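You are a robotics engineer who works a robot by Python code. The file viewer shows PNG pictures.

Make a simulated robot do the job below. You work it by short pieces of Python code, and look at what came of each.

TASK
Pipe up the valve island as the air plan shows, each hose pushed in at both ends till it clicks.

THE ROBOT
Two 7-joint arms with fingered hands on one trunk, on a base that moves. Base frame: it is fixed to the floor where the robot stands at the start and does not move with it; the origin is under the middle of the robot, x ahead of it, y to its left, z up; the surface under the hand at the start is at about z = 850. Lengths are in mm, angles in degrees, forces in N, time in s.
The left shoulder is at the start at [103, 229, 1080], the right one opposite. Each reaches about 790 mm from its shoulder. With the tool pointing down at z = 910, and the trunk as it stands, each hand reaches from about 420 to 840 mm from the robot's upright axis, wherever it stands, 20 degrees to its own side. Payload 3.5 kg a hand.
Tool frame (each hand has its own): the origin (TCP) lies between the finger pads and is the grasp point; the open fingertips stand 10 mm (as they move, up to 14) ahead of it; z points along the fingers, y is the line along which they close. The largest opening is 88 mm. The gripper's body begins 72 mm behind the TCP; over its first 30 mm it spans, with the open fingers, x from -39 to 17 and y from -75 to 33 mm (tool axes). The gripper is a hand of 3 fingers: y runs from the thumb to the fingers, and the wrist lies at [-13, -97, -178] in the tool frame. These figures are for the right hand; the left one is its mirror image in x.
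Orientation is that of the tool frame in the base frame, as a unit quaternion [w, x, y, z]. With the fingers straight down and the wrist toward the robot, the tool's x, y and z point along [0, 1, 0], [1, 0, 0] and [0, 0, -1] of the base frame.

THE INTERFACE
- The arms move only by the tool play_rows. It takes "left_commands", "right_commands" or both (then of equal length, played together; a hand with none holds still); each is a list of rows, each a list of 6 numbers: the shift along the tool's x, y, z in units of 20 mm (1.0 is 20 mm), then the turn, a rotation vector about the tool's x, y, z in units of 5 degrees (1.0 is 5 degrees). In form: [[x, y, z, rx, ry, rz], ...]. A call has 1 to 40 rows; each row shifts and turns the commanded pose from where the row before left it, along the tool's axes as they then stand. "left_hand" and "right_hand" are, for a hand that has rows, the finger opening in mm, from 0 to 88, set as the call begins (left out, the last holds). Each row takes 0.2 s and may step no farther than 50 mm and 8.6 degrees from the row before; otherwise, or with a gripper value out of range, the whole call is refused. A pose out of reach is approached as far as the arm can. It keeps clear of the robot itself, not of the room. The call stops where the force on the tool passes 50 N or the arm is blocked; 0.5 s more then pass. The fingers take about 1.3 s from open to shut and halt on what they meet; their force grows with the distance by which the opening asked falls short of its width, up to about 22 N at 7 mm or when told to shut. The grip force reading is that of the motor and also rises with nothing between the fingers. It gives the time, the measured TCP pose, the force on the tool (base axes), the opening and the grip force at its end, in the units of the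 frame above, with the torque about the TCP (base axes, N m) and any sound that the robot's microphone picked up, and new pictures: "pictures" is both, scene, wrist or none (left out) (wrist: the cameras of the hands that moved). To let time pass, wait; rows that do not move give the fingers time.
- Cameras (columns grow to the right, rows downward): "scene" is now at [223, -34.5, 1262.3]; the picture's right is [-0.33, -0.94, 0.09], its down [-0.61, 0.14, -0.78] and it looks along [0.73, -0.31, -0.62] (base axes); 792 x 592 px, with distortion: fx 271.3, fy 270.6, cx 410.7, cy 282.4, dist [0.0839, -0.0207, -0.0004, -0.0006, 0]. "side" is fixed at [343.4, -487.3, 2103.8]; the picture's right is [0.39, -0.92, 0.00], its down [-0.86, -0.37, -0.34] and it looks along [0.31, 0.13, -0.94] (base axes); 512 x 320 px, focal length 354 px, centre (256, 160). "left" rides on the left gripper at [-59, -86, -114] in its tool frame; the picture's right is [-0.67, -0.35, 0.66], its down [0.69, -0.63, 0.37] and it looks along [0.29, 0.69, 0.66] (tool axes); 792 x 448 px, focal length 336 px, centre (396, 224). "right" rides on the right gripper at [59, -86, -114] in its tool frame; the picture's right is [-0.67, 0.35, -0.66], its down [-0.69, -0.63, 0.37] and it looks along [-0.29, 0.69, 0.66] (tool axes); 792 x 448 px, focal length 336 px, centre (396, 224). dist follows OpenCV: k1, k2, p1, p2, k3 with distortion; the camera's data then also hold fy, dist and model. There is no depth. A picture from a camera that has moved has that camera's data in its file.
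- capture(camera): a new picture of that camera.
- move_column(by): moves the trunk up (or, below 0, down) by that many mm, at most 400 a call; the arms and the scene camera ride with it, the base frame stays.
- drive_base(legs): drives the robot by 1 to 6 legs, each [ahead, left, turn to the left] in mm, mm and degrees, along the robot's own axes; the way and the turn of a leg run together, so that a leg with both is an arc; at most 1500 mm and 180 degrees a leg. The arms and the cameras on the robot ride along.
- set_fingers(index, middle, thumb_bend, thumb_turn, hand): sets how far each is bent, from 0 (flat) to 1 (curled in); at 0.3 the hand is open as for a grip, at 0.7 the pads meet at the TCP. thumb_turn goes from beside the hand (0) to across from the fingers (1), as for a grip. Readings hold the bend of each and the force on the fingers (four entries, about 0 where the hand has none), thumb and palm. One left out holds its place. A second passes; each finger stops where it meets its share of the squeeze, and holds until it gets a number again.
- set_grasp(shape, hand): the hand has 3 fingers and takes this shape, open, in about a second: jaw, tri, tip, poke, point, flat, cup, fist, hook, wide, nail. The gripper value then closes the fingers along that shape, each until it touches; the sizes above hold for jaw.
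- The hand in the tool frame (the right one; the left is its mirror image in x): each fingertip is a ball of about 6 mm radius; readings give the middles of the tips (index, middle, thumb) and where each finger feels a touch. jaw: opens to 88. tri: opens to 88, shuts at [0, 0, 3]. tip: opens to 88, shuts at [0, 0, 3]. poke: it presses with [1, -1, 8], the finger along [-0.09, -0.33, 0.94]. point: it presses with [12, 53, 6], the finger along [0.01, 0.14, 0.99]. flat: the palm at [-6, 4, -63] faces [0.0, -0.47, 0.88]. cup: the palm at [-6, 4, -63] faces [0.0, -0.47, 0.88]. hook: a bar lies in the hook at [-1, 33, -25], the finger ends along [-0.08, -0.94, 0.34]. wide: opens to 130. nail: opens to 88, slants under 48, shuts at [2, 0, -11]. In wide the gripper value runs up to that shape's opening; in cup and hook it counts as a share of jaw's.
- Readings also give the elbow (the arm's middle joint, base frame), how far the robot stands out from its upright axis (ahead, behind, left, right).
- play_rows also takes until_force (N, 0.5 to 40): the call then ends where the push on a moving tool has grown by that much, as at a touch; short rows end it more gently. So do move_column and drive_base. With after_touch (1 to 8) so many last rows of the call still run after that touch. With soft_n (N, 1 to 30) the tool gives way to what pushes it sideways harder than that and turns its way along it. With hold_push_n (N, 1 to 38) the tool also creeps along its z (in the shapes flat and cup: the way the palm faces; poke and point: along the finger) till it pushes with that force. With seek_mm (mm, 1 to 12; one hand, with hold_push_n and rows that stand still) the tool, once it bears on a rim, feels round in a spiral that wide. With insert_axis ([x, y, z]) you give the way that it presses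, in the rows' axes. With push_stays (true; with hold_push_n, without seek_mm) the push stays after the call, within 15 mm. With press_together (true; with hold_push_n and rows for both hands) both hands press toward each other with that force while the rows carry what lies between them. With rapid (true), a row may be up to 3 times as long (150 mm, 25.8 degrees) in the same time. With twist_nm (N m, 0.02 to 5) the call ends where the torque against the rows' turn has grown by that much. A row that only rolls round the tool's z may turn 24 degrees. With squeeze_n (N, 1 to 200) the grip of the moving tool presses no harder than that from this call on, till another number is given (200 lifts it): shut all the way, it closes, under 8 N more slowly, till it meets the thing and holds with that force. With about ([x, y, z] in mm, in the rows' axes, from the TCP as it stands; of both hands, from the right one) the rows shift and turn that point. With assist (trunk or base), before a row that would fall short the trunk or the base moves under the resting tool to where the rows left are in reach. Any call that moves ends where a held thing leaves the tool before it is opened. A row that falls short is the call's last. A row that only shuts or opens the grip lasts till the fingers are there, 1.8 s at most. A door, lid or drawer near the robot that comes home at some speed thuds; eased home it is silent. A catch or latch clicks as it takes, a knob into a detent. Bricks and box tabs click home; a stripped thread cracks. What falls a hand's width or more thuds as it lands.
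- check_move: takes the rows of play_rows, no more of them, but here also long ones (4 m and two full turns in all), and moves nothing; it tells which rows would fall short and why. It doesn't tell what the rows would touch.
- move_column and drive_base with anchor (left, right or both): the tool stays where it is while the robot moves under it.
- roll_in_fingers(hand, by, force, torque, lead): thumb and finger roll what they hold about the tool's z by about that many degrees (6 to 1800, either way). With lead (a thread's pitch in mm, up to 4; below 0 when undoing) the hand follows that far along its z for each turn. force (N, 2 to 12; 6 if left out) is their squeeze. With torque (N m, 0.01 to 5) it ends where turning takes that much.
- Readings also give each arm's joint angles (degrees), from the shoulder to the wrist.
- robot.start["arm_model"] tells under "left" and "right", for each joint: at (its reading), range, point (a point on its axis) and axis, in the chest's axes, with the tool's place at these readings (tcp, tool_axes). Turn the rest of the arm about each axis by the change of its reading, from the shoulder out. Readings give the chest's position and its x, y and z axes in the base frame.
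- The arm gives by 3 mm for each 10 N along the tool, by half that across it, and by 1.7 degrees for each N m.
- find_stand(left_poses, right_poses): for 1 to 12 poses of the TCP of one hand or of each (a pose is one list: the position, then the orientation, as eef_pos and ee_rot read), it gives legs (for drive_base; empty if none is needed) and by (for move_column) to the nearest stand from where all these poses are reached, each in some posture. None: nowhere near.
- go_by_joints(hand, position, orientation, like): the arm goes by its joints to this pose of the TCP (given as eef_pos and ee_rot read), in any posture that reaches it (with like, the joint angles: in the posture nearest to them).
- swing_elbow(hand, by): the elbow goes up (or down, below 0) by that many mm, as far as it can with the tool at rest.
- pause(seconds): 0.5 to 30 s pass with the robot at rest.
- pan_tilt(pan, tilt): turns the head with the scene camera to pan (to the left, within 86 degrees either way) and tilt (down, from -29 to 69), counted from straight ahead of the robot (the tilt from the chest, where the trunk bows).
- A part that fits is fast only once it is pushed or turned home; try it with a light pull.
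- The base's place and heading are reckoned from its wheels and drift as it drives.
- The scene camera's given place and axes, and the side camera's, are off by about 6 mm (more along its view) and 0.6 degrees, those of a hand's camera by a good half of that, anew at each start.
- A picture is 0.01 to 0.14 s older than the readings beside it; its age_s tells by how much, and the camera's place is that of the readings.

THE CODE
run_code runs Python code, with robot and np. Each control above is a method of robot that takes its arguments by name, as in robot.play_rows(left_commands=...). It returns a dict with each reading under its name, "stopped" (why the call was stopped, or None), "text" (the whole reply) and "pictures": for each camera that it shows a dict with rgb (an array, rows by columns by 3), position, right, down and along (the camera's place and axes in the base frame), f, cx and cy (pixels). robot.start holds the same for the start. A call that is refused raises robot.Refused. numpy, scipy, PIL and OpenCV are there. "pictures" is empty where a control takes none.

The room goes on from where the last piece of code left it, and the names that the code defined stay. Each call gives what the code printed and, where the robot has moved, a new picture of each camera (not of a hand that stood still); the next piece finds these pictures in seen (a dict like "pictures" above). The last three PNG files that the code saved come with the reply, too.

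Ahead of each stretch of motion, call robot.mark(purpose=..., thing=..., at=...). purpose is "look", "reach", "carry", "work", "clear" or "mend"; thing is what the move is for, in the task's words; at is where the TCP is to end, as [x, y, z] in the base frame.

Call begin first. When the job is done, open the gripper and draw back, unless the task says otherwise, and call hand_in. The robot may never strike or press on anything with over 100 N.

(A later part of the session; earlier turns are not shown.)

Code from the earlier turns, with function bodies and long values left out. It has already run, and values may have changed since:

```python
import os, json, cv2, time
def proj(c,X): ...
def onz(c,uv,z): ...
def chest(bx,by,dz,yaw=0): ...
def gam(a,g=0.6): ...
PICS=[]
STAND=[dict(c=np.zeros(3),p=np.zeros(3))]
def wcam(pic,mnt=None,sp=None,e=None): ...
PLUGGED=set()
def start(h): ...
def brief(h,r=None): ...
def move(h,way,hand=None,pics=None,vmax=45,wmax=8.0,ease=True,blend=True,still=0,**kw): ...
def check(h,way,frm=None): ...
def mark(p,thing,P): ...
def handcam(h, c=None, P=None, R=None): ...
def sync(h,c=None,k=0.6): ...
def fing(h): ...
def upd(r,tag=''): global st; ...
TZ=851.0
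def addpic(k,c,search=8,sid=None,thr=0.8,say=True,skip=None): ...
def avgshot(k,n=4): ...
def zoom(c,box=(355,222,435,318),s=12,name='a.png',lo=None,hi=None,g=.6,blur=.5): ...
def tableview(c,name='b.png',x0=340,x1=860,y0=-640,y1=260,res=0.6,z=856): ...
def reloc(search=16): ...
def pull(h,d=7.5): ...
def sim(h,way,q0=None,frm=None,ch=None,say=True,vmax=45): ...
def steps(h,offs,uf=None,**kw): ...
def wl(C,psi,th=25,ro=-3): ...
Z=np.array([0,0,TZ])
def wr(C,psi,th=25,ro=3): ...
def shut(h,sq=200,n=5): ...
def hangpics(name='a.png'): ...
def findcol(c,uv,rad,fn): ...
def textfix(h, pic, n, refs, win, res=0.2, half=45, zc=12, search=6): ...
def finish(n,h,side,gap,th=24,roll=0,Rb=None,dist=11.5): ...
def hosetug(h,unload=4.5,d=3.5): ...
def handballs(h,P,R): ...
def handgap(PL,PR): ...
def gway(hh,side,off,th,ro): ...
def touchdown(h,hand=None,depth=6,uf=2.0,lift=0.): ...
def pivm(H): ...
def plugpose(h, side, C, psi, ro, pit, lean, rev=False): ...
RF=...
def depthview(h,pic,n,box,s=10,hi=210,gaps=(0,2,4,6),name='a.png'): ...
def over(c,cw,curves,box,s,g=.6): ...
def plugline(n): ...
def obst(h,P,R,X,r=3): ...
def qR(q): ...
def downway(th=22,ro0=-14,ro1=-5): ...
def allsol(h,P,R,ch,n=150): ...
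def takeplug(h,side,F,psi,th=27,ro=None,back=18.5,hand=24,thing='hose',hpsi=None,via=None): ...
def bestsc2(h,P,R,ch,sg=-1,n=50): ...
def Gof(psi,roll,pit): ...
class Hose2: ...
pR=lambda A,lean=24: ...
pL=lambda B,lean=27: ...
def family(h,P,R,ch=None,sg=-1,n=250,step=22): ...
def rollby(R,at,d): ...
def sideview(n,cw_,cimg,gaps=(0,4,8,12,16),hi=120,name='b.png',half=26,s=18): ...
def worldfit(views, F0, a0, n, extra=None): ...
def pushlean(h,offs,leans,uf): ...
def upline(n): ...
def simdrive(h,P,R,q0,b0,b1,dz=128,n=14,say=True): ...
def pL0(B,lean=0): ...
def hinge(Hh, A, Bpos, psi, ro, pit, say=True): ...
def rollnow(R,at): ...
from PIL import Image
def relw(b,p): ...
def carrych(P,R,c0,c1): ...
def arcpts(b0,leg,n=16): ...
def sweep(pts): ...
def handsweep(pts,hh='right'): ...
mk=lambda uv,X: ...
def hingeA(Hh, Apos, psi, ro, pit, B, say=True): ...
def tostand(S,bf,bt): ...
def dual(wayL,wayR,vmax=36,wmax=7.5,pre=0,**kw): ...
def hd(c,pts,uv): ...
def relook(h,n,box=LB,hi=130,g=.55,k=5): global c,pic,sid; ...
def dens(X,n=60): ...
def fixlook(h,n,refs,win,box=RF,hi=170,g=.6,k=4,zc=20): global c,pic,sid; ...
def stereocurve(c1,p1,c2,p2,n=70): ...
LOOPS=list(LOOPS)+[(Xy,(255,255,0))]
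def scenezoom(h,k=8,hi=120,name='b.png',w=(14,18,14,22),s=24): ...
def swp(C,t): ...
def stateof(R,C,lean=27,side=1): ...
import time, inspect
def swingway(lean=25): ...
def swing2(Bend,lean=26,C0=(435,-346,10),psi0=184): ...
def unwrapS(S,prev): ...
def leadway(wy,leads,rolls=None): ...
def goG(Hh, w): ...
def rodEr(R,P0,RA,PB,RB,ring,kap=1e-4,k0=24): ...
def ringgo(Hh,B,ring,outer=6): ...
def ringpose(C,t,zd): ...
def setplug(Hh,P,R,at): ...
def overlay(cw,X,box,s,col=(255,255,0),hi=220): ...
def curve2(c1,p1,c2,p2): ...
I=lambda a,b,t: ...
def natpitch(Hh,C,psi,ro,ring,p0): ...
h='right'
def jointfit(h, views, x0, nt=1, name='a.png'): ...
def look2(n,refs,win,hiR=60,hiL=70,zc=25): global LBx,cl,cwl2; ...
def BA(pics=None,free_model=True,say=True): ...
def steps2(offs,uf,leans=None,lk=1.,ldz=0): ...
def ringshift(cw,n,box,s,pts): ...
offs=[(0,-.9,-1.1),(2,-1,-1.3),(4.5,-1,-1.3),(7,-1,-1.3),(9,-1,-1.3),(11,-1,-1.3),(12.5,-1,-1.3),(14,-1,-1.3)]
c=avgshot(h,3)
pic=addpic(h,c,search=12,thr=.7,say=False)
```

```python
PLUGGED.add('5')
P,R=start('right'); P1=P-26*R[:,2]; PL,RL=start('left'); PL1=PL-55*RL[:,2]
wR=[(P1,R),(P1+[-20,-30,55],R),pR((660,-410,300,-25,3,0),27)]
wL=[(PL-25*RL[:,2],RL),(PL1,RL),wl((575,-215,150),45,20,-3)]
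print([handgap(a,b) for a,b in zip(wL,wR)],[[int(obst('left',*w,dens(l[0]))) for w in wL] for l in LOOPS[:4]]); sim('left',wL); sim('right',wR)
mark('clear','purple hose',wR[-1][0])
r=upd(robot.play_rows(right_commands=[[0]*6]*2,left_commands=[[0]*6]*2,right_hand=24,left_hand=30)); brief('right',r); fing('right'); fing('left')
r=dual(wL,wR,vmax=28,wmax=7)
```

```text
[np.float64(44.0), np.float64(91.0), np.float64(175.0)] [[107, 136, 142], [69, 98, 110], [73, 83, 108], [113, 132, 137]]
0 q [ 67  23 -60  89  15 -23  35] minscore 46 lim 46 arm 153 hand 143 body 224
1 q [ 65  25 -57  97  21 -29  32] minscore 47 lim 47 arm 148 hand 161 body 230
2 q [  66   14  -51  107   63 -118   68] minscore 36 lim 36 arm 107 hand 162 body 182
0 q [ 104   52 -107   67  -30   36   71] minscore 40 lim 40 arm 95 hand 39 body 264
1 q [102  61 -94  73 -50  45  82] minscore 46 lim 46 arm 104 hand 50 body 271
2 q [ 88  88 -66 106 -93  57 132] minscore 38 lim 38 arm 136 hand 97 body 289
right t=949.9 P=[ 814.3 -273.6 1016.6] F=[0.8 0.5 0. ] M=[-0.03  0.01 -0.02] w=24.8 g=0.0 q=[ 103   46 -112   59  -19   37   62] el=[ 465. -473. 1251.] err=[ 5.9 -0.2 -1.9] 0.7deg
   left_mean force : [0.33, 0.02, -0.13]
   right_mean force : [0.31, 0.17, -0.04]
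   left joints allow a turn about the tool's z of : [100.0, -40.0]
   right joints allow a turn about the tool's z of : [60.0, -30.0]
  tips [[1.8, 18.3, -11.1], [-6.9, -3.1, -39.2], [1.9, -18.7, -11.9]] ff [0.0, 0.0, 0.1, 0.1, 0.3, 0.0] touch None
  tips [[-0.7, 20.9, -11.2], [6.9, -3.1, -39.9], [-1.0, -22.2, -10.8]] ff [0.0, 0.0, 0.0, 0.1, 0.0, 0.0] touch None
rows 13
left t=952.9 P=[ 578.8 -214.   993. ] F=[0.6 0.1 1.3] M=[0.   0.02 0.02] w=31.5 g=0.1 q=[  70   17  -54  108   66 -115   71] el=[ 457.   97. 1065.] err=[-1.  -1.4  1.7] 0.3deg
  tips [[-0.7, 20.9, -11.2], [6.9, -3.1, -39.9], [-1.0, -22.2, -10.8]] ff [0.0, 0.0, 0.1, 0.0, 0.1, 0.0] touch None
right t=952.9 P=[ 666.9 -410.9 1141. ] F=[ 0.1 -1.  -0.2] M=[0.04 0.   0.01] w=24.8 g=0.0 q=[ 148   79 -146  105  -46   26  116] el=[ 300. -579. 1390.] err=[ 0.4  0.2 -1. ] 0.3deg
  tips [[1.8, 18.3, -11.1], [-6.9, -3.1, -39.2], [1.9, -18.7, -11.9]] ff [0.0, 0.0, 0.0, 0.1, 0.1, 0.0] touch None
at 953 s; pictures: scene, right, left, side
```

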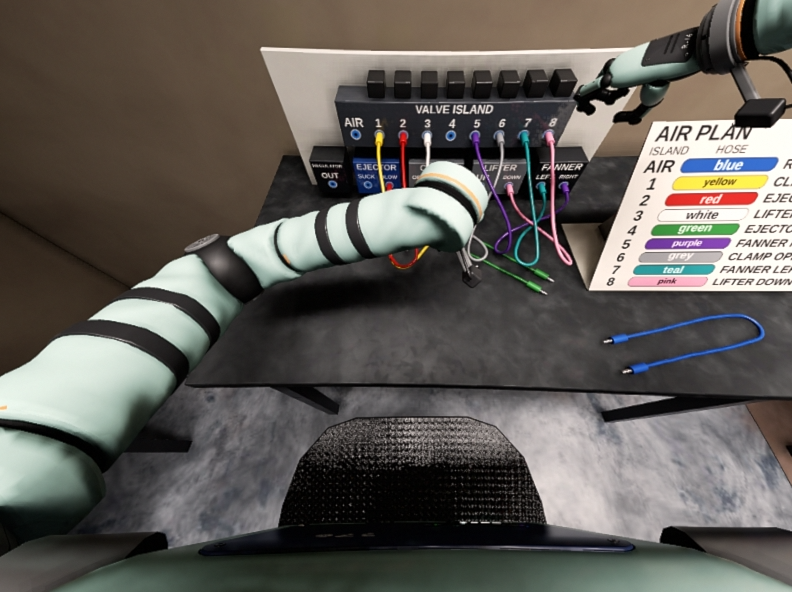

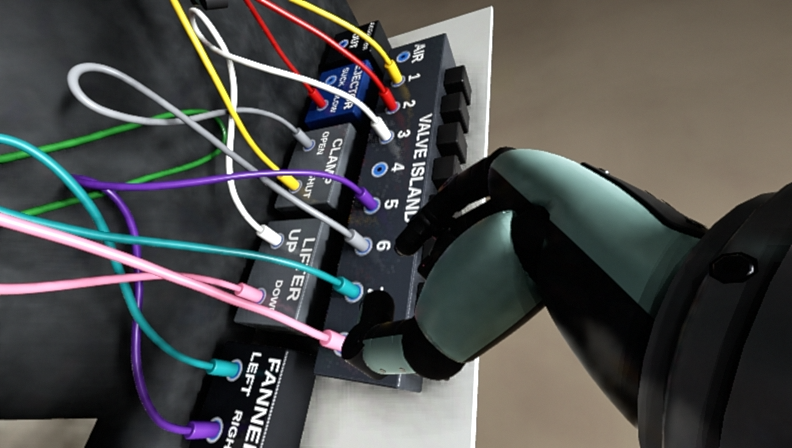

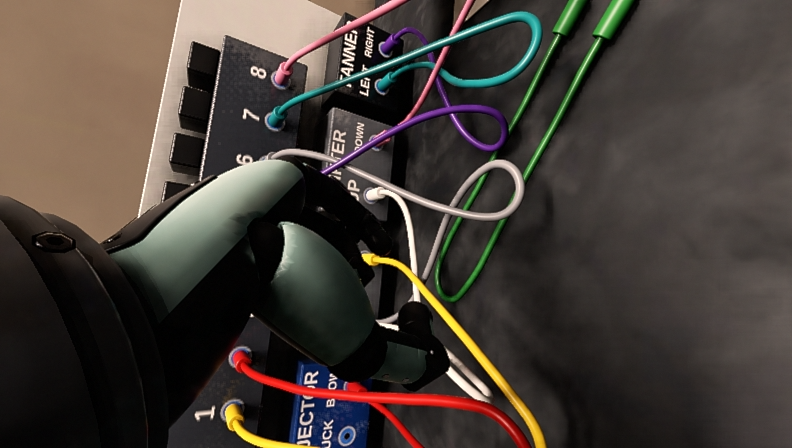

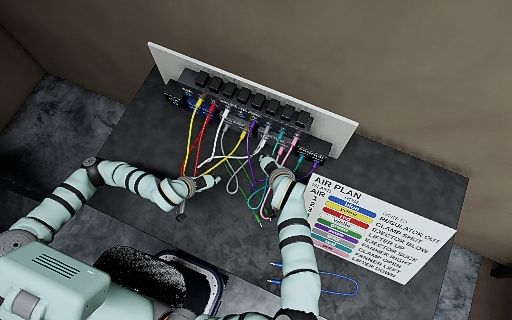

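```python
cl=avgshot('left',3); pl_=addpic('left',cl,search=12,thr=.7,say=False); cr=avgshot('right',3); pr_=addpic('right',cr,search=12,thr=.7,say=False); cwS=reloc(12); cwl=wcam(pl_); cwr=wcam(pr_); print(list(pl_['obs']),list(pr_['obs']))
Image.fromarray(zoom(cl,(400,0,660,340),3.5,None,hi=200,g=.7)).save('a.png')
Image.fromarray(zoom(cr,(0,0,340,260),4,None,hi=230,g=.8)).save('b.png')
tableview(cwl,'c.png',520,800,-480,-140,.3,TZ+3.5)
```

```text
scene 4 ports; offset [-0.  -0.4 -0.4] spread [0.  0.2 0.3] ncc 0.92 {'AIR': ([-0.4, -0.4], 0.96, 1.0), '4': ([-0.5, -0.7], 0.96, 1.0), 'OUT': ([-0.4, -0.5], 0.95, 1.0), 'SUCK': ([-0.2, -0.3], 0.92, 1.0)}
rms 0.32 panel [ 827.05   -1.04 1027.82  902.8 ] +- [0. 0. 0. 0.] pitch -49.97 stand [12.71  3.66 -1.75] +- [0.4  0.67 0.07]
base [ 119.8 -140.5    0.1]
['SUCK'] ['AIR', '4', 'OUT']
at 953 s; pictures: a.png, b.png, c.png
```

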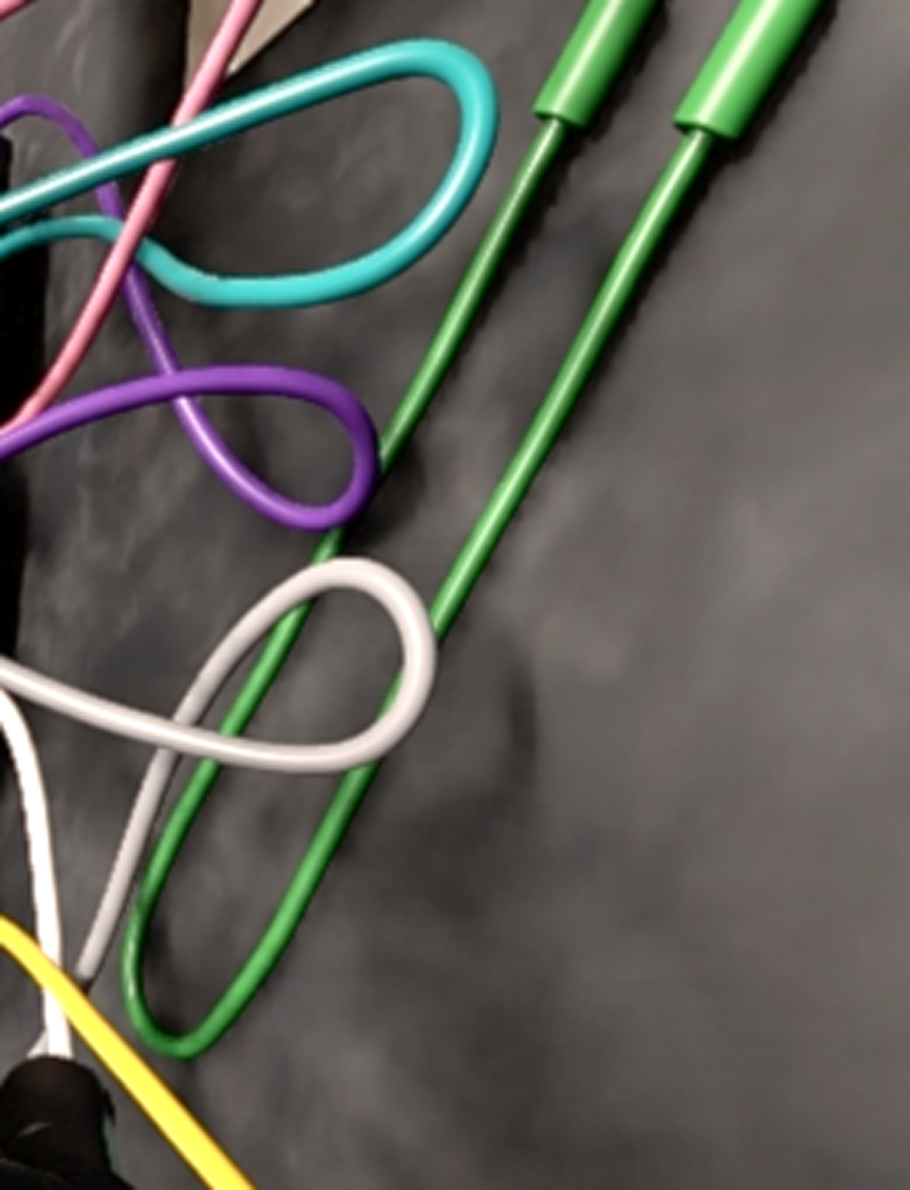

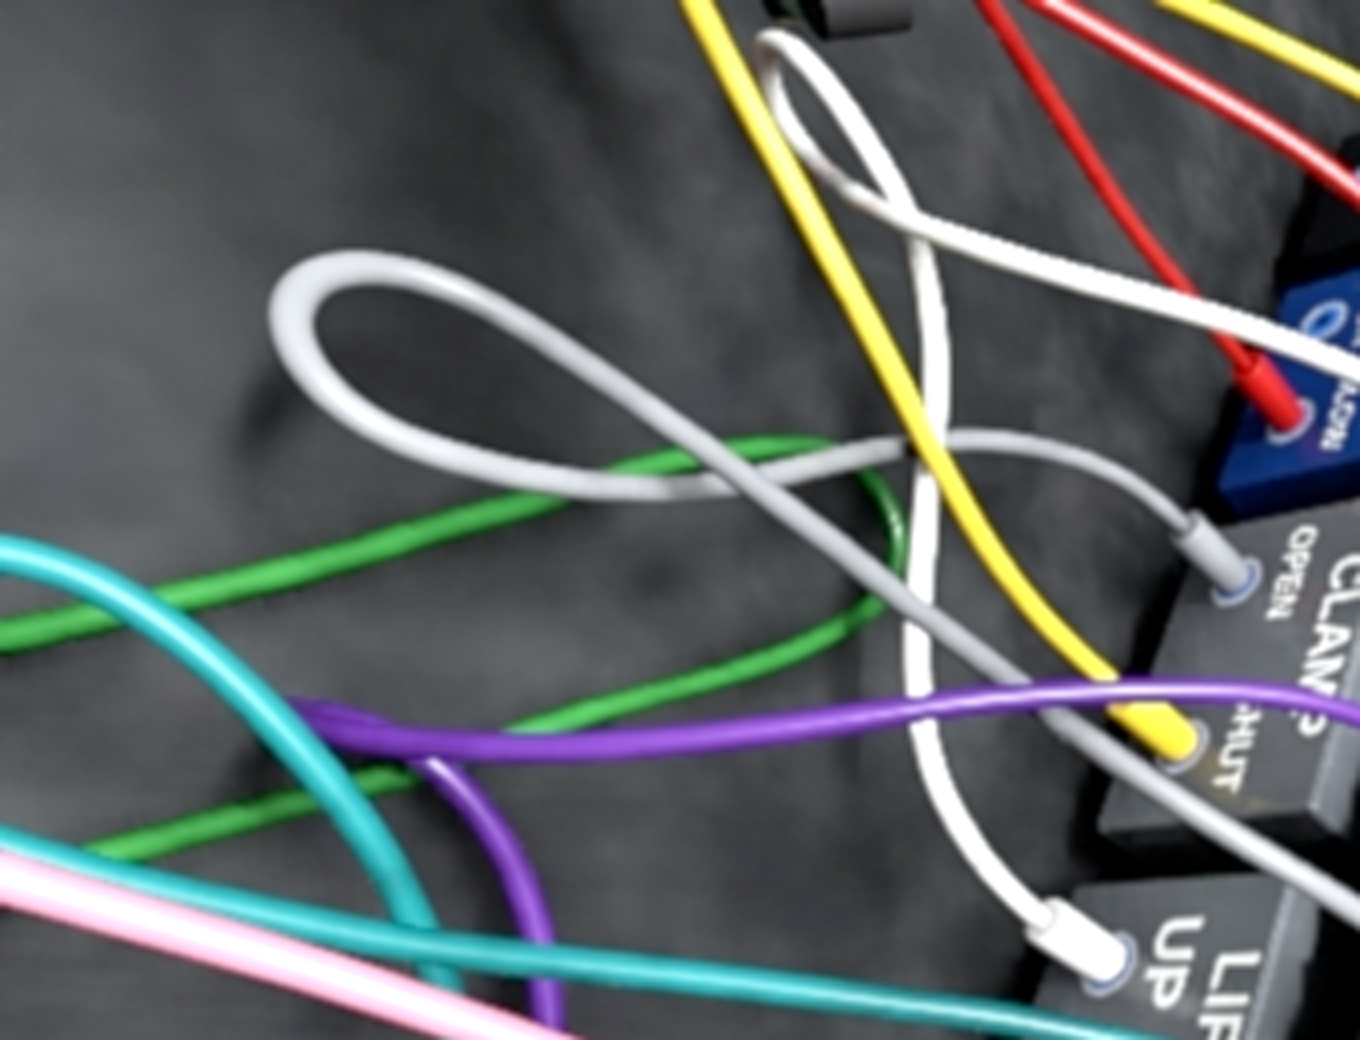

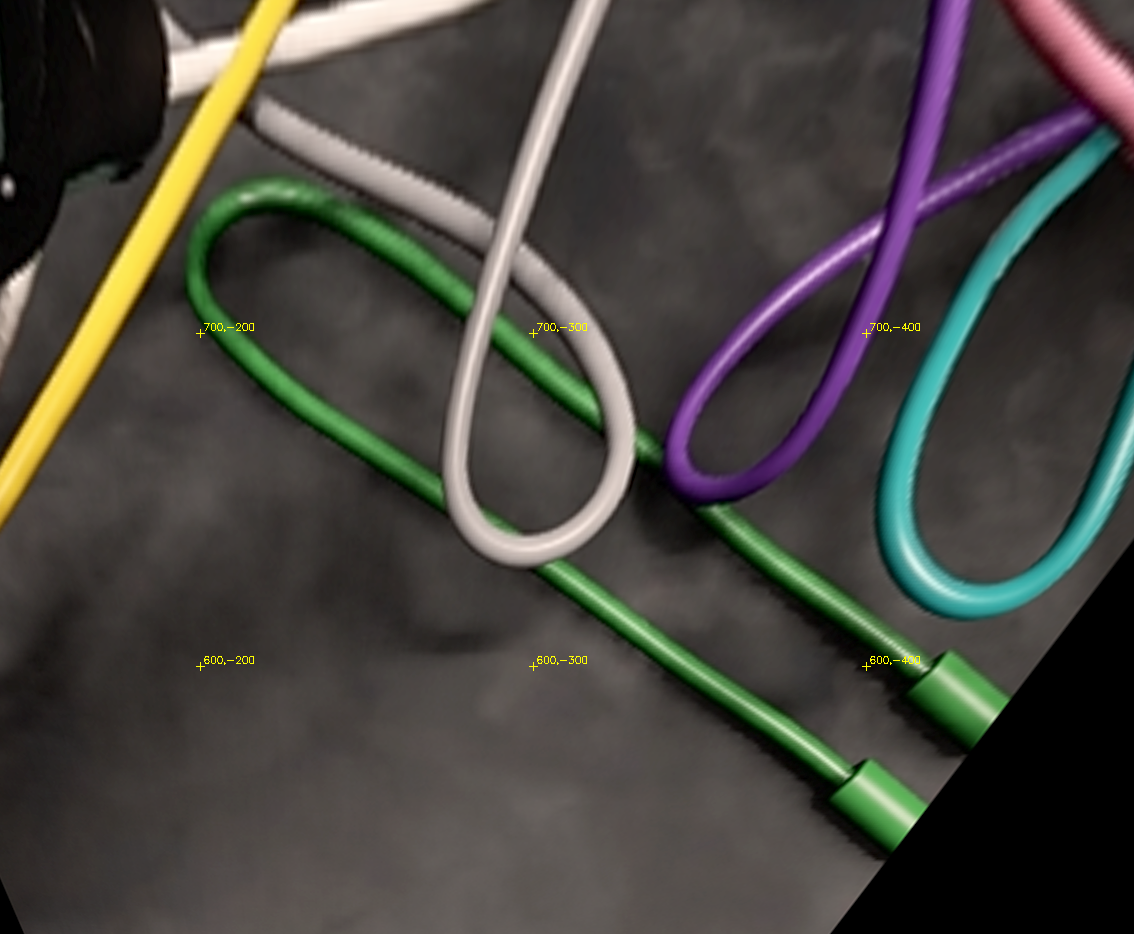

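```python
cvL=lambda p:(np.array(p,float)+.5)/3.5-.5+[400,0]; cvR=lambda p:(np.array(p,float)+.5)/4-.5
gL=cvL([(85,980),(130,860),(170,740),(220,665),(290,595),(345,572),(395,595),(420,650),(400,720),(350,755),(270,757),(170,735),(80,705),(0,672)])
gR=cvR([(920,443),(800,468),(700,485),(600,485),(480,462),(380,425),(315,375),(292,320),(315,278),(370,266),(460,295),(600,378),(750,482),(900,592),(1050,715)])
Xg=stereocurve(cwl,gL,cwr,gR,40); print((Xg-Z)[::3].round())
Xy=curve2(cwl,cvL([(0,930),(60,985),(140,1085),(230,1190)]),cwr,cvR([(1150,720),(1110,690),(1030,600),(960,505),(905,400),(830,260),(760,125),(700,0)])); print(Xy.round())
nL=cvL([(700,135),(600,325),(510,490),(440,620),(360,775),(290,915),(235,1005),(180,1048),(135,1000),(140,920),(175,830),(240,710),(330,540),(400,430),(480,275),(555,125)])
nR=cvR([(-300,720),(0,635),(250,580),(450,525),(620,472),(740,447),(830,450),(885,500),(895,570),(860,615),(760,660),(620,700),(400,775),(100,855),(-200,930)])
Xn=np.array([onz(cwl,u,TZ+3.5) for u in nL]); print((Xn-Z).round().tolist())
print(curve2(cwl,nL[4:12],cwr,nR[1:-1]).round())
```

```text
[[ 702. -219.   47.]
 [ 689. -236.   50.]
 [ 674. -255.   54.]
 [ 659. -272.   58.]
 [ 643. -286.   59.]
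 [ 624. -296.   59.]
 [ 607. -297.   56.]
 [ 597. -285.   52.]
 [ 601. -270.   50.]
 [ 614. -264.   54.]
 [ 631. -265.   61.]
 [ 646. -270.   72.]
 [ 661. -276.   83.]
 [ 674. -282.   94.]]
[[ 736. -228.   55.    0.]
 [ 699. -214.   58.    0.]
 [ 673. -193.   51.    0.]
 [ 639. -175.   53.    0.]]
[[567.0, -394.0, 4.0], [589.0, -363.0, 4.0], [611.0, -332.0, 4.0], [630.0, -306.0, 4.0], [653.0, -271.0, 4.0], [675.0, -237.0, 4.0], [695.0, -212.0, 4.0], [717.0, -199.0, 4.0], [739.0, -211.0, 4.0], [739.0, -235.0, 4.0], [724.0, -262.0, 4.0], [698.0, -295.0, 4.0], [665.0, -336.0, 4.0], [643.0, -359.0, 4.0], [619.0, -390.0, 4.0], [600.0, -418.0, 4.0]]
[[ 709. -287.  -57.    0.]
 [ 676. -237.    3.    0.]
 [ 697. -212.    2.    1.]
 [ 766. -196.  -37.    0.]
 [ 717. -211.   21.    0.]
 [ 687. -232.   43.    0.]
 [ 667. -252.   50.    0.]
 [ 697. -295.    5.    0.]]
at 953 s; pictures: none, as the robot has not moved
```

```python
h='left'; YL=dens(np.vstack([[800,-235,52],Xy[:,:3],[600,-148,42],[577,-107,33]])+Z,60); GL=dens(np.vstack([[760,-178,50]+Z,[730,-195,48]+Z,Xg,[700,-297,125]+Z]),90)
wayW=[wl((632,-226,105),54,2,0),wl((639,-224,22),54,0,0),wl((670,-243,17),54,0,0),wl((670,-243,6),54,0,0)]
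wayD=[wl((640,-222,16),52,0,0),wl((560,-210,22),48,0,0),wl((505,-165,35),45,0,0)]
print('yellow',[obst(h,*w,YL) for w in wayW+wayD]); print('grey',[obst(h,*w,GL) for w in wayW+wayD]); print('white',[obst(h,*w,dens(LOOPS[2][0])) for w in wayW+wayD])
wayU=[wl((520,-60,190),45,5,0),wl((610,10,290),45,10,0),wl((690,25,300),45,10,0),wl((630,90,225),45,5,0),wl((560,160,110),45,0,0),wl((520,200,10),45,0,0)]
sim(h,wayW+wayD+wayU); print(check(h,wayW+wayD+wayU))
```

```text
yellow [np.float64(74.0), np.float64(19.0), np.float64(17.0), np.float64(13.0), np.float64(16.0), np.float64(52.0), np.float64(69.0)]
grey [np.float64(43.0), np.float64(1.0), np.float64(2.0), np.float64(-8.0), np.float64(3.0), np.float64(27.0), np.float64(97.0)]
white [np.float64(51.0), np.float64(10.0), np.float64(7.0), np.float64(7.0), np.float64(4.0), np.float64(56.0), np.float64(71.0)]
0 q [ 84  25 -73  88  72 -75  71] minscore 43 lim 43 arm 187 hand 121 body 216
1 q [ 85  22 -89  81  65 -55  72] minscore 45 lim 45 arm 167 hand 37 body 226
2 q [ 86  16 -89  67  71 -50  62] minscore 39 lim 39 arm 163 hand 32 body 212
3 q [ 85  15 -89  66  69 -49  62] minscore 38 lim 38 arm 153 hand 21 body 210
4 q [ 85  22 -90  80  65 -52  69] minscore 45 lim 45 arm 163 hand 31 body 226
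5 q [ 91  28 -99 101  56 -54  89] minscore 43 lim 43 arm 165 hand 34 body 207
6 q [ 103   33 -114  118   44  -50  110] minscore 26 lim 26 arm 189 hand 44 body 166
7 q [ 142   53 -136  133   55  -26   93] minscore 11 lim 11 arm 239 hand 82 body 156
8 q [ 135   72 -119  114  113  -44   28] minscore 9 lim 9 arm 386 hand 207 body 169
9 q [116  67 -97  93 119 -57  17] minscore 39 lim 39 arm 332 hand 143 body 251
10 q [ 115   82 -109  109  117  -43    9] minscore 35 lim 35 arm 337 hand 147 body 288
11 q [ 102   93 -118  117  114  -25  -11] minscore 27 lim 27 arm 269 hand 126 body 286
12 q [  81   92 -115  113  118  -10  -34] minscore 28 lim 28 arm 186 hand 26 body 267
('every row is in reach', 28)
at 953 s; pictures: scene, side
```

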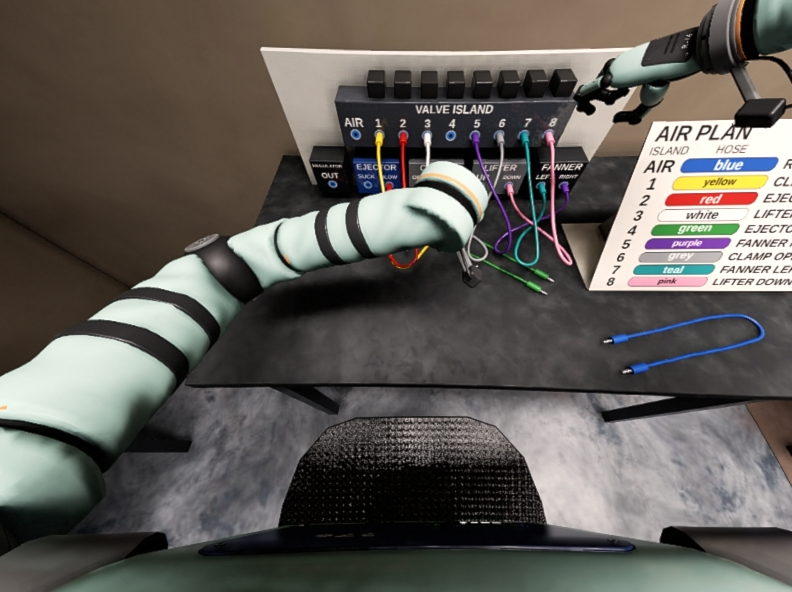

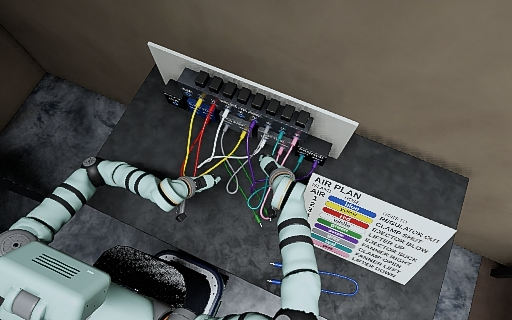

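```python
wayW[0]=wl((627,-221,105),54,2,0); wayW[1]=wl((635,-220,22),54,0,0)
mark('reach','green hose',wayW[3][0])
r=move(h,wayW[:2],vmax=28,wmax=7,hand=22); fing(h)
cl=avgshot(h,3); cwl=handcam(h,cl,*sync(h,cl)); im=gam(cl['rgb'],.6).copy()
for p in proj(cwl,dens(Xn,60)): cv2.circle(im,(int(p[0]),int(p[1])),1,(255,0,255),-1)
Image.fromarray(im).resize((1584,896),Image.LANCZOS).save('a.png')
```

```text
left t=954.9 P=[ 634.  -219.6  863.3] F=[ 0.8 -0.1 -0.1] M=[ 0.04 -0.06 -0.04] w=21.9 g=0.1 q=[ 59  14 -52  83  54 -81  55] el=[ 428.  100. 1010.] err=[-2.8 -0.1  1.3] 0.1deg
   left joints allow a turn about the tool's z of : [80.0, -70.0]
  tips [[-1.6, 17.7, -10.1], [6.5, -2.7, -40.4], [-2.2, -18.6, -11.6]] ff [0.1, 0.0, 0.0, 0.0, 0.0, 0.0] touch None
at 955 s; pictures: scene, left, side, a.png
```

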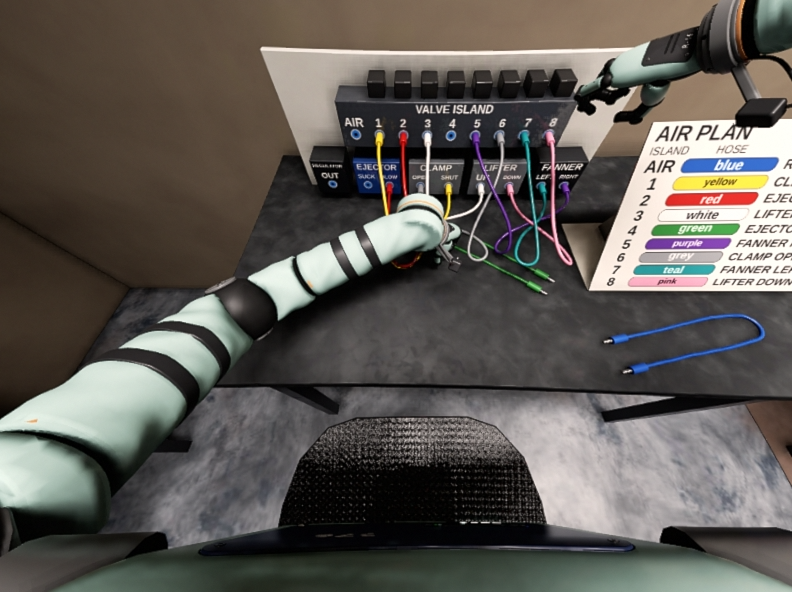

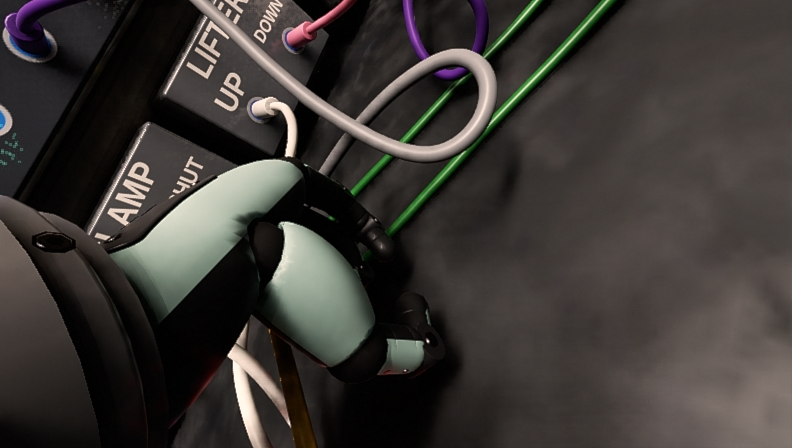

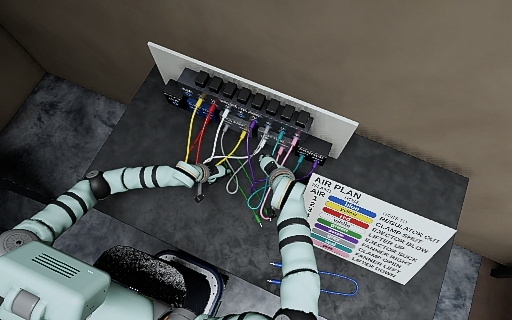

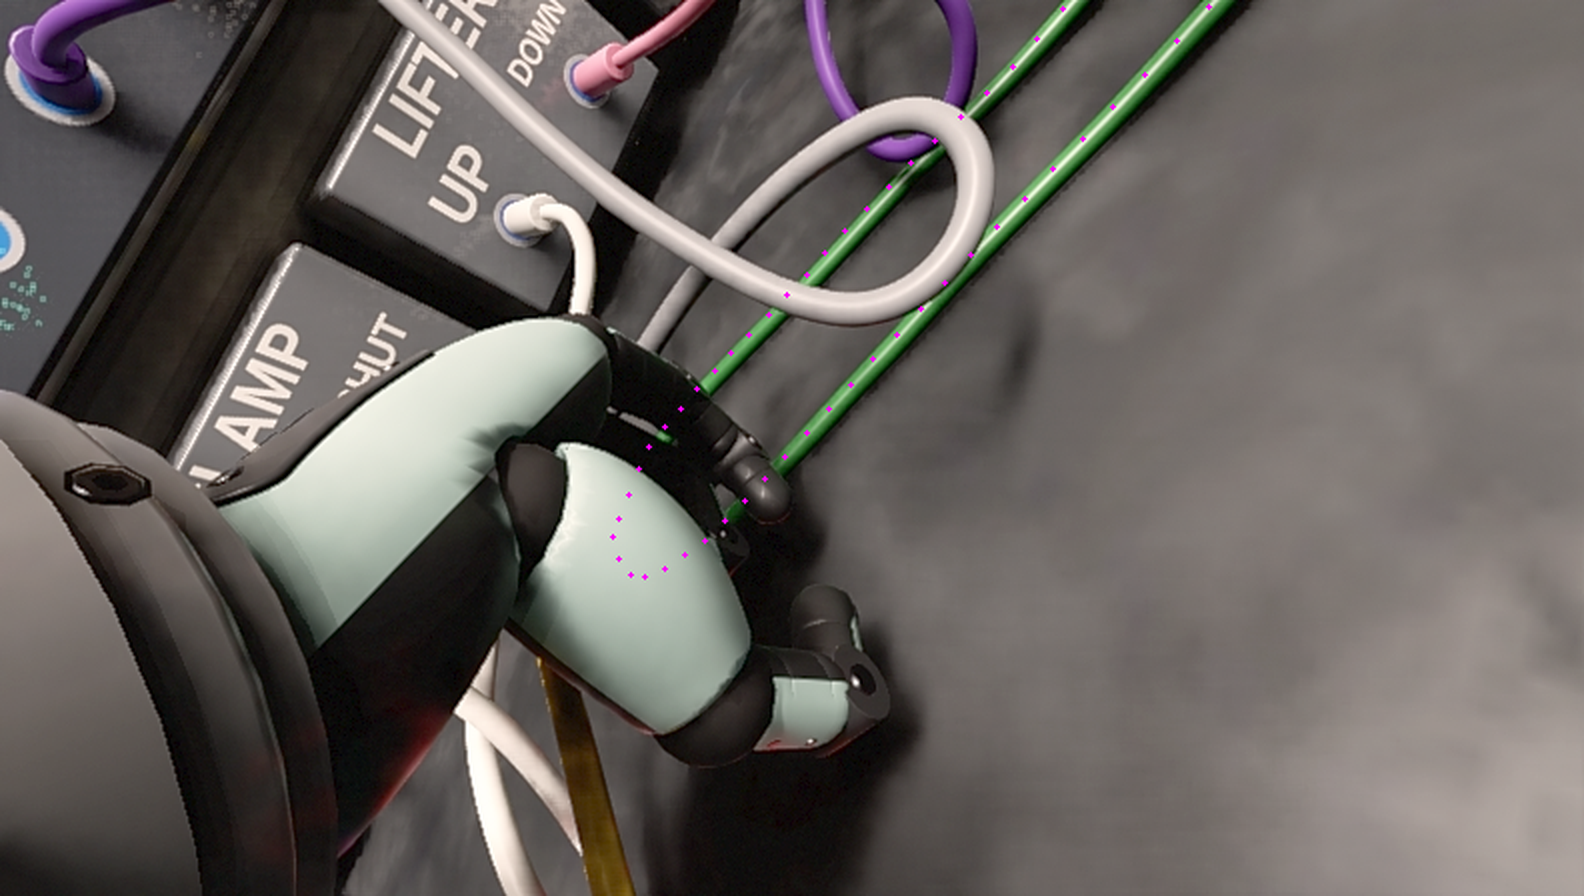

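```python
r=move(h,[wl((652,-231,18),54,0,0),wl((671,-243,16),54,0,0),wl((671,-243,12),54,0,0)],vmax=14,until_force=6); fing(h)
r=touchdown(h,depth=9)
cl=avgshot(h,3); Image.fromarray(zoom(cl,(250,100,530,400),3.6,None,hi=150,g=.55)).save('a.png')
```

```text
left t=957.4 P=[ 672.  -242.6  852.2] F=[-0.4 -1.2  0.3] M=[-0.02 -0.01  0.  ] w=21.2 g=0.1 q=[ 64   8 -52  67  54 -72  47] el=[ 441.   64. 1026.] err=[-0.9 -0.1  0.2] 0.1deg
   left joints allow a turn about the tool's z of : [60.0, -60.0]
  tips [[-2.6, 15.6, -9.6], [6.5, -2.7, -40.4], [-0.8, -17.8, -10.7]] ff [0.0, 0.0, 0.0, 0.1, 0.1, 0.0] touch None
stopped PIN [ 671.2 -243.4    5.2] F [-0.2, -0.8, 0.1]
at 959 s; pictures: scene, left, side, a.png
```

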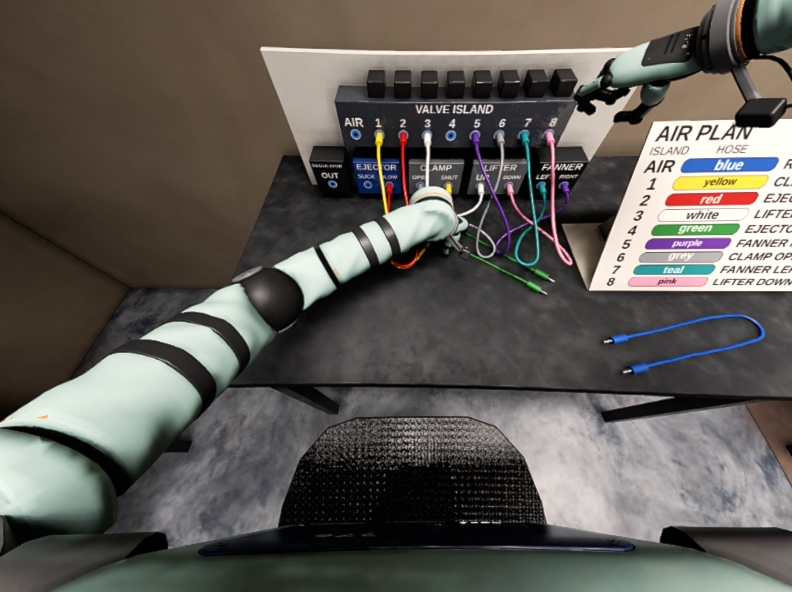

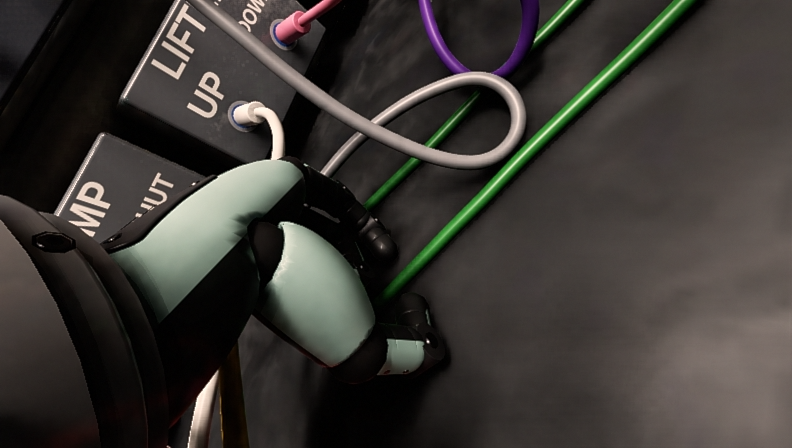

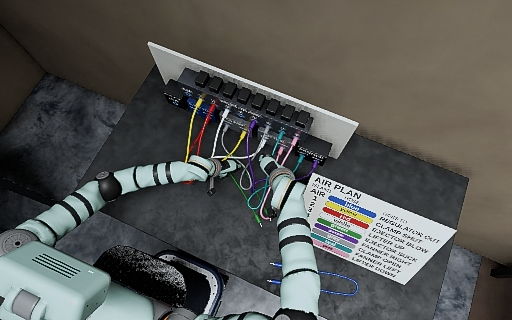

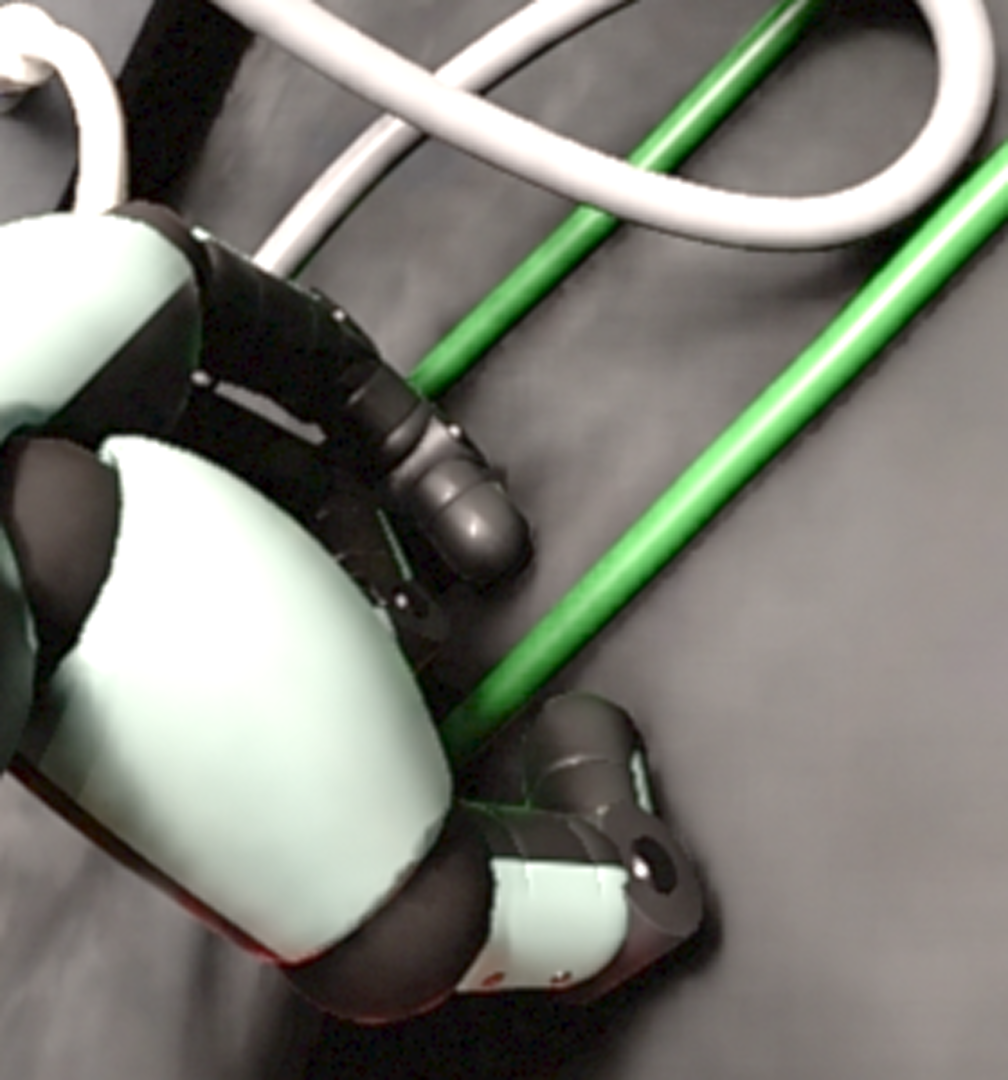

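```python
r=shut(h,200,4)
cl=avgshot(h,2); Image.fromarray(zoom(cl,(250,100,530,400),3.6,None,hi=150,g=.55)).save('a.png')
mark('carry','green hose',wl((520,200,10),45,0,0)[0])
r=move(h,[wl((668,-241,14),54,0,0),wl((640,-222,16),53,0,0),wl((585,-213,20),52,0,0)],vmax=20,until_force=6); fing(h)
```

```text
left t=961.3 P=[ 672.9 -243.6  844.9] F=[-0.3 -0.5  1.5] M=[-0.01 -0.02 -0.02] w=0.0 g=22.1 q=[ 64   7 -52  66  53 -71  47] el=[ 435.   59. 1021.] err=[-0.2 -0.7 -0.3] 0.1deg
   left_mean force : [-0.12, 0.01, 1.02]
   right_mean force : [-0.03, 0.32, 0.11]
   left joints allow a turn about the tool's z of : [60.0, -60.0]
  tips [[-2.6, 4.5, -9.6], [7.2, -3.7, -45.3], [-2.4, -9.9, -10.7]] ff [0.2, 0.0, 0.1, 0.0, 0.2, 0.0] touch None
left t=965.7 P=[ 587.3 -213.4  862. ] F=[0.2 0.4 0.5] M=[ 0.03 -0.01 -0.01] w=0.0 g=22.3 q=[ 53  16 -54  95  54 -88  60] el=[411. 121. 987.] err=[ 0.4 -0.8  2. ] 0.5deg
   left joints allow a turn about the tool's z of : [110.0, -60.0]
  tips [[-2.6, 4.5, -9.6], [7.3, -1.9, -49.3], [-2.4, -9.9, -10.7]] ff [0.0, 0.1, 0.1, 0.1, 0.0, 0.0] touch None
at 966 s; pictures: scene, left, side, a.png
```

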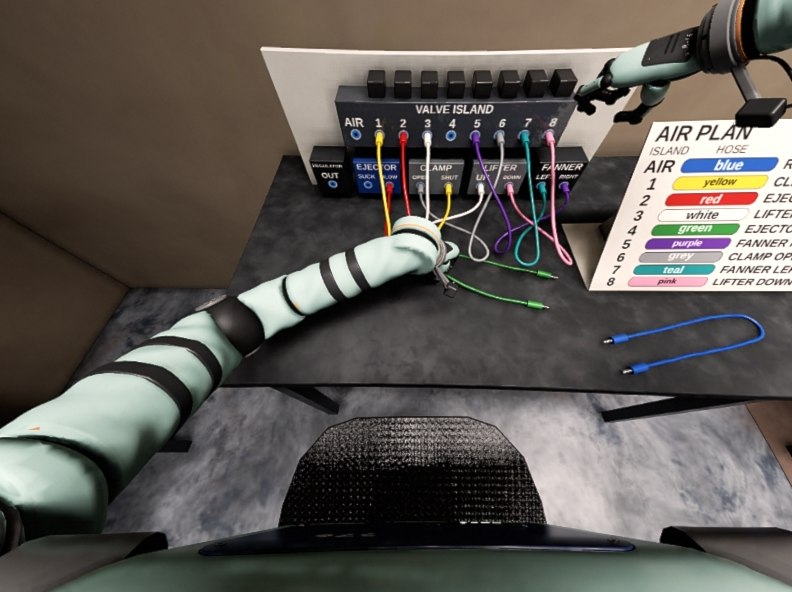

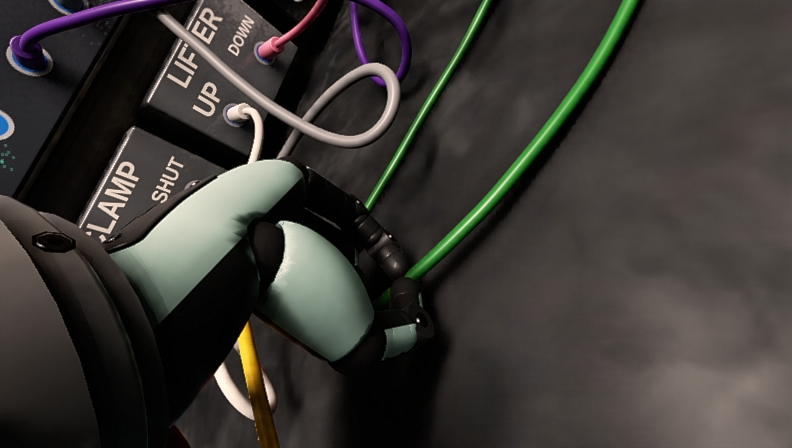

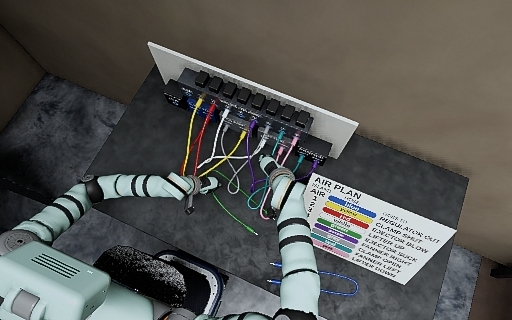

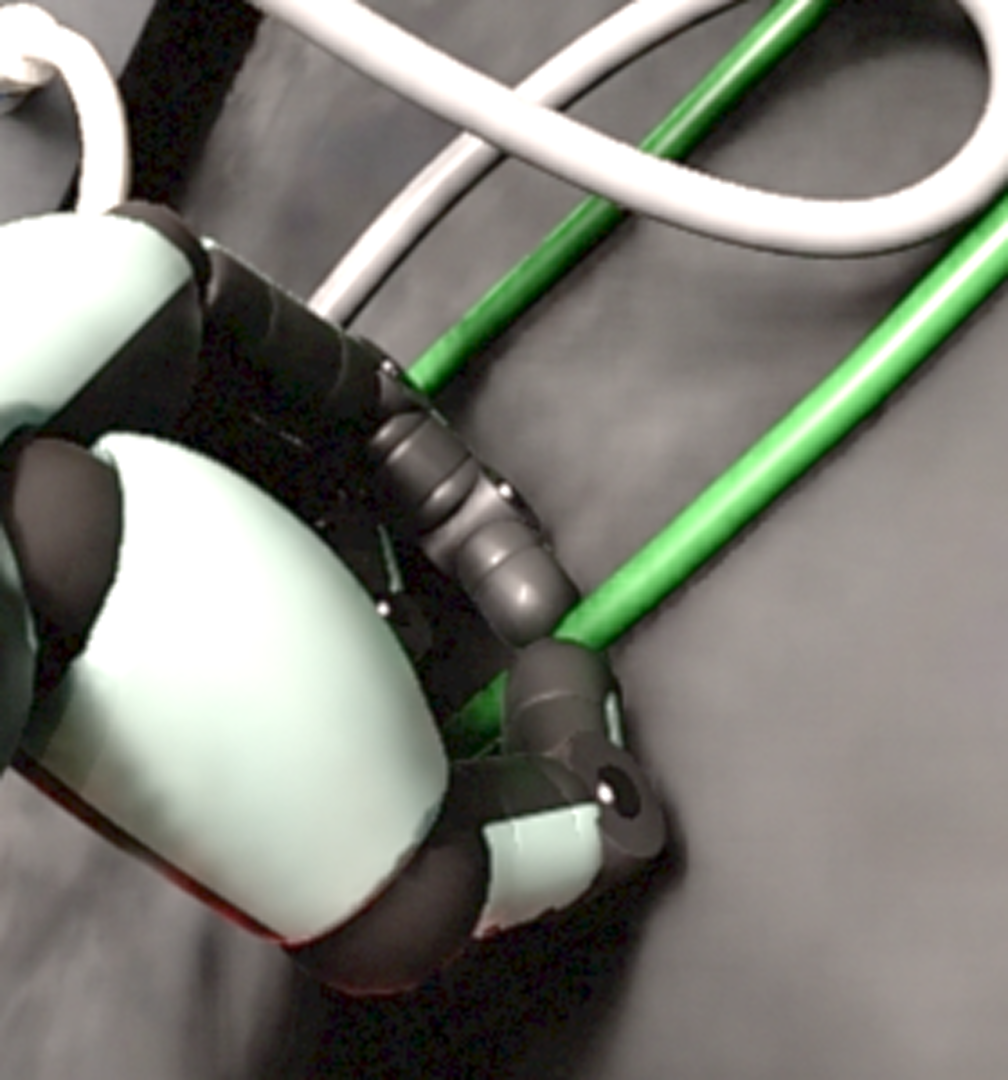

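```python
cwS=reloc(12); tableview(cwS,'a.png',340,760,-520,260,.6,TZ+4)
t0=time.time()
for (A_,B_) in [((470,-25,-78),(520,-30,-72)),((530,-5,-62),(575,15,-58))]:
    gA=wr((A_[0],A_[1],8),A_[2],26,3); gB=wl((B_[0],B_[1],8),B_[2],26,-3); print(A_,B_,'loops',[[int(obst(hh,*g_,dens(l[0]))) for l in LOOPS[2:4]] for hh,g_ in (('right',gA),('left',gB))])
    for yaw in (0,-15):
        for bx in (-20,40,120):
            print('  yaw',yaw,'bx',bx,[(by,bestsc2('right',*gA,chest(bx,by,110,yaw),n=50),bestsc2('left',*gB,chest(bx,by,110,yaw),n=50)) for by in (-140,-60,20,100)])
print(time.time()-t0)
```

```text
scene 4 ports; offset [ 0.   0.  -0.5] spread [0.  0.2 0.2] ncc 0.94 {'AIR': ([0.0, -0.4], 0.96, 1.0), '4': ([-0.2, -0.6], 0.96, 1.0), 'OUT': ([0.0, -0.6], 0.94, 1.0), 'SUCK': ([0.2, -0.2], 0.95, 1.0)}
rms 0.32 panel [ 827.05   -1.04 1027.82  902.8 ] +- [0. 0. 0. 0.] pitch -49.97 stand [12.74  3.62 -1.75] +- [0.39 0.65 0.06]
base [ 119.8 -140.1    0.1]
(470, -25, -78) (520, -30, -72) loops [[151, 111], [121, 78]]
  yaw 0 bx -20 [(-140, 18, 13), (-60, 36, -2), (20, 43, -99), (100, 34, -99)]
  yaw 0 bx 40 [(-140, 20, 24), (-60, 25, 33), (20, 28, 29), (100, 23, -1)]
  yaw 0 bx 120 [(-140, 14, 26), (-60, 15, 34), (20, 22, 37), (100, 11, 4)]
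  yaw -15 bx -20 [(-140, -99, 14), (-60, 12, 29), (20, 31, 33), (100, 46, 13)]
  yaw -15 bx 40 [(-140, 3, 22), (-60, 20, 22), (20, 35, 35), (100, 35, 41)]
  yaw -15 bx 120 [(-140, 4, 19), (-60, 19, 31), (20, 26, 42), (100, 21, 40)]
(530, -5, -62) (575, 15, -58) loops [[146, 105], [142, 99]]
  yaw 0 bx -20 [(-140, 19, -99), (-60, 36, -99), (20, 51, -99), (100, 44, -99)]
  yaw 0 bx 40 [(-140, 22, 20), (-60, 38, 31), (20, 41, 23), (100, 32, -6)]
  yaw 0 bx 120 [(-140, 21, 29), (-60, 37, 38), (20, 27, 41), (100, 18, 35)]
  yaw -15 bx -20 [(-140, -99, 29), (-60, 15, 30), (20, 31, 26), (100, 43, 9)]
  yaw -15 bx 40 [(-140, 3, 27), (-60, 16, 20), (20, 35, 44), (100, 46, 40)]
  yaw -15 bx 120 [(-140, 7, 27), (-60, 23, 37), (20, 36, 43), (100, 30, 47)]
5.396790504455566
at 966 s; pictures: a.png
```

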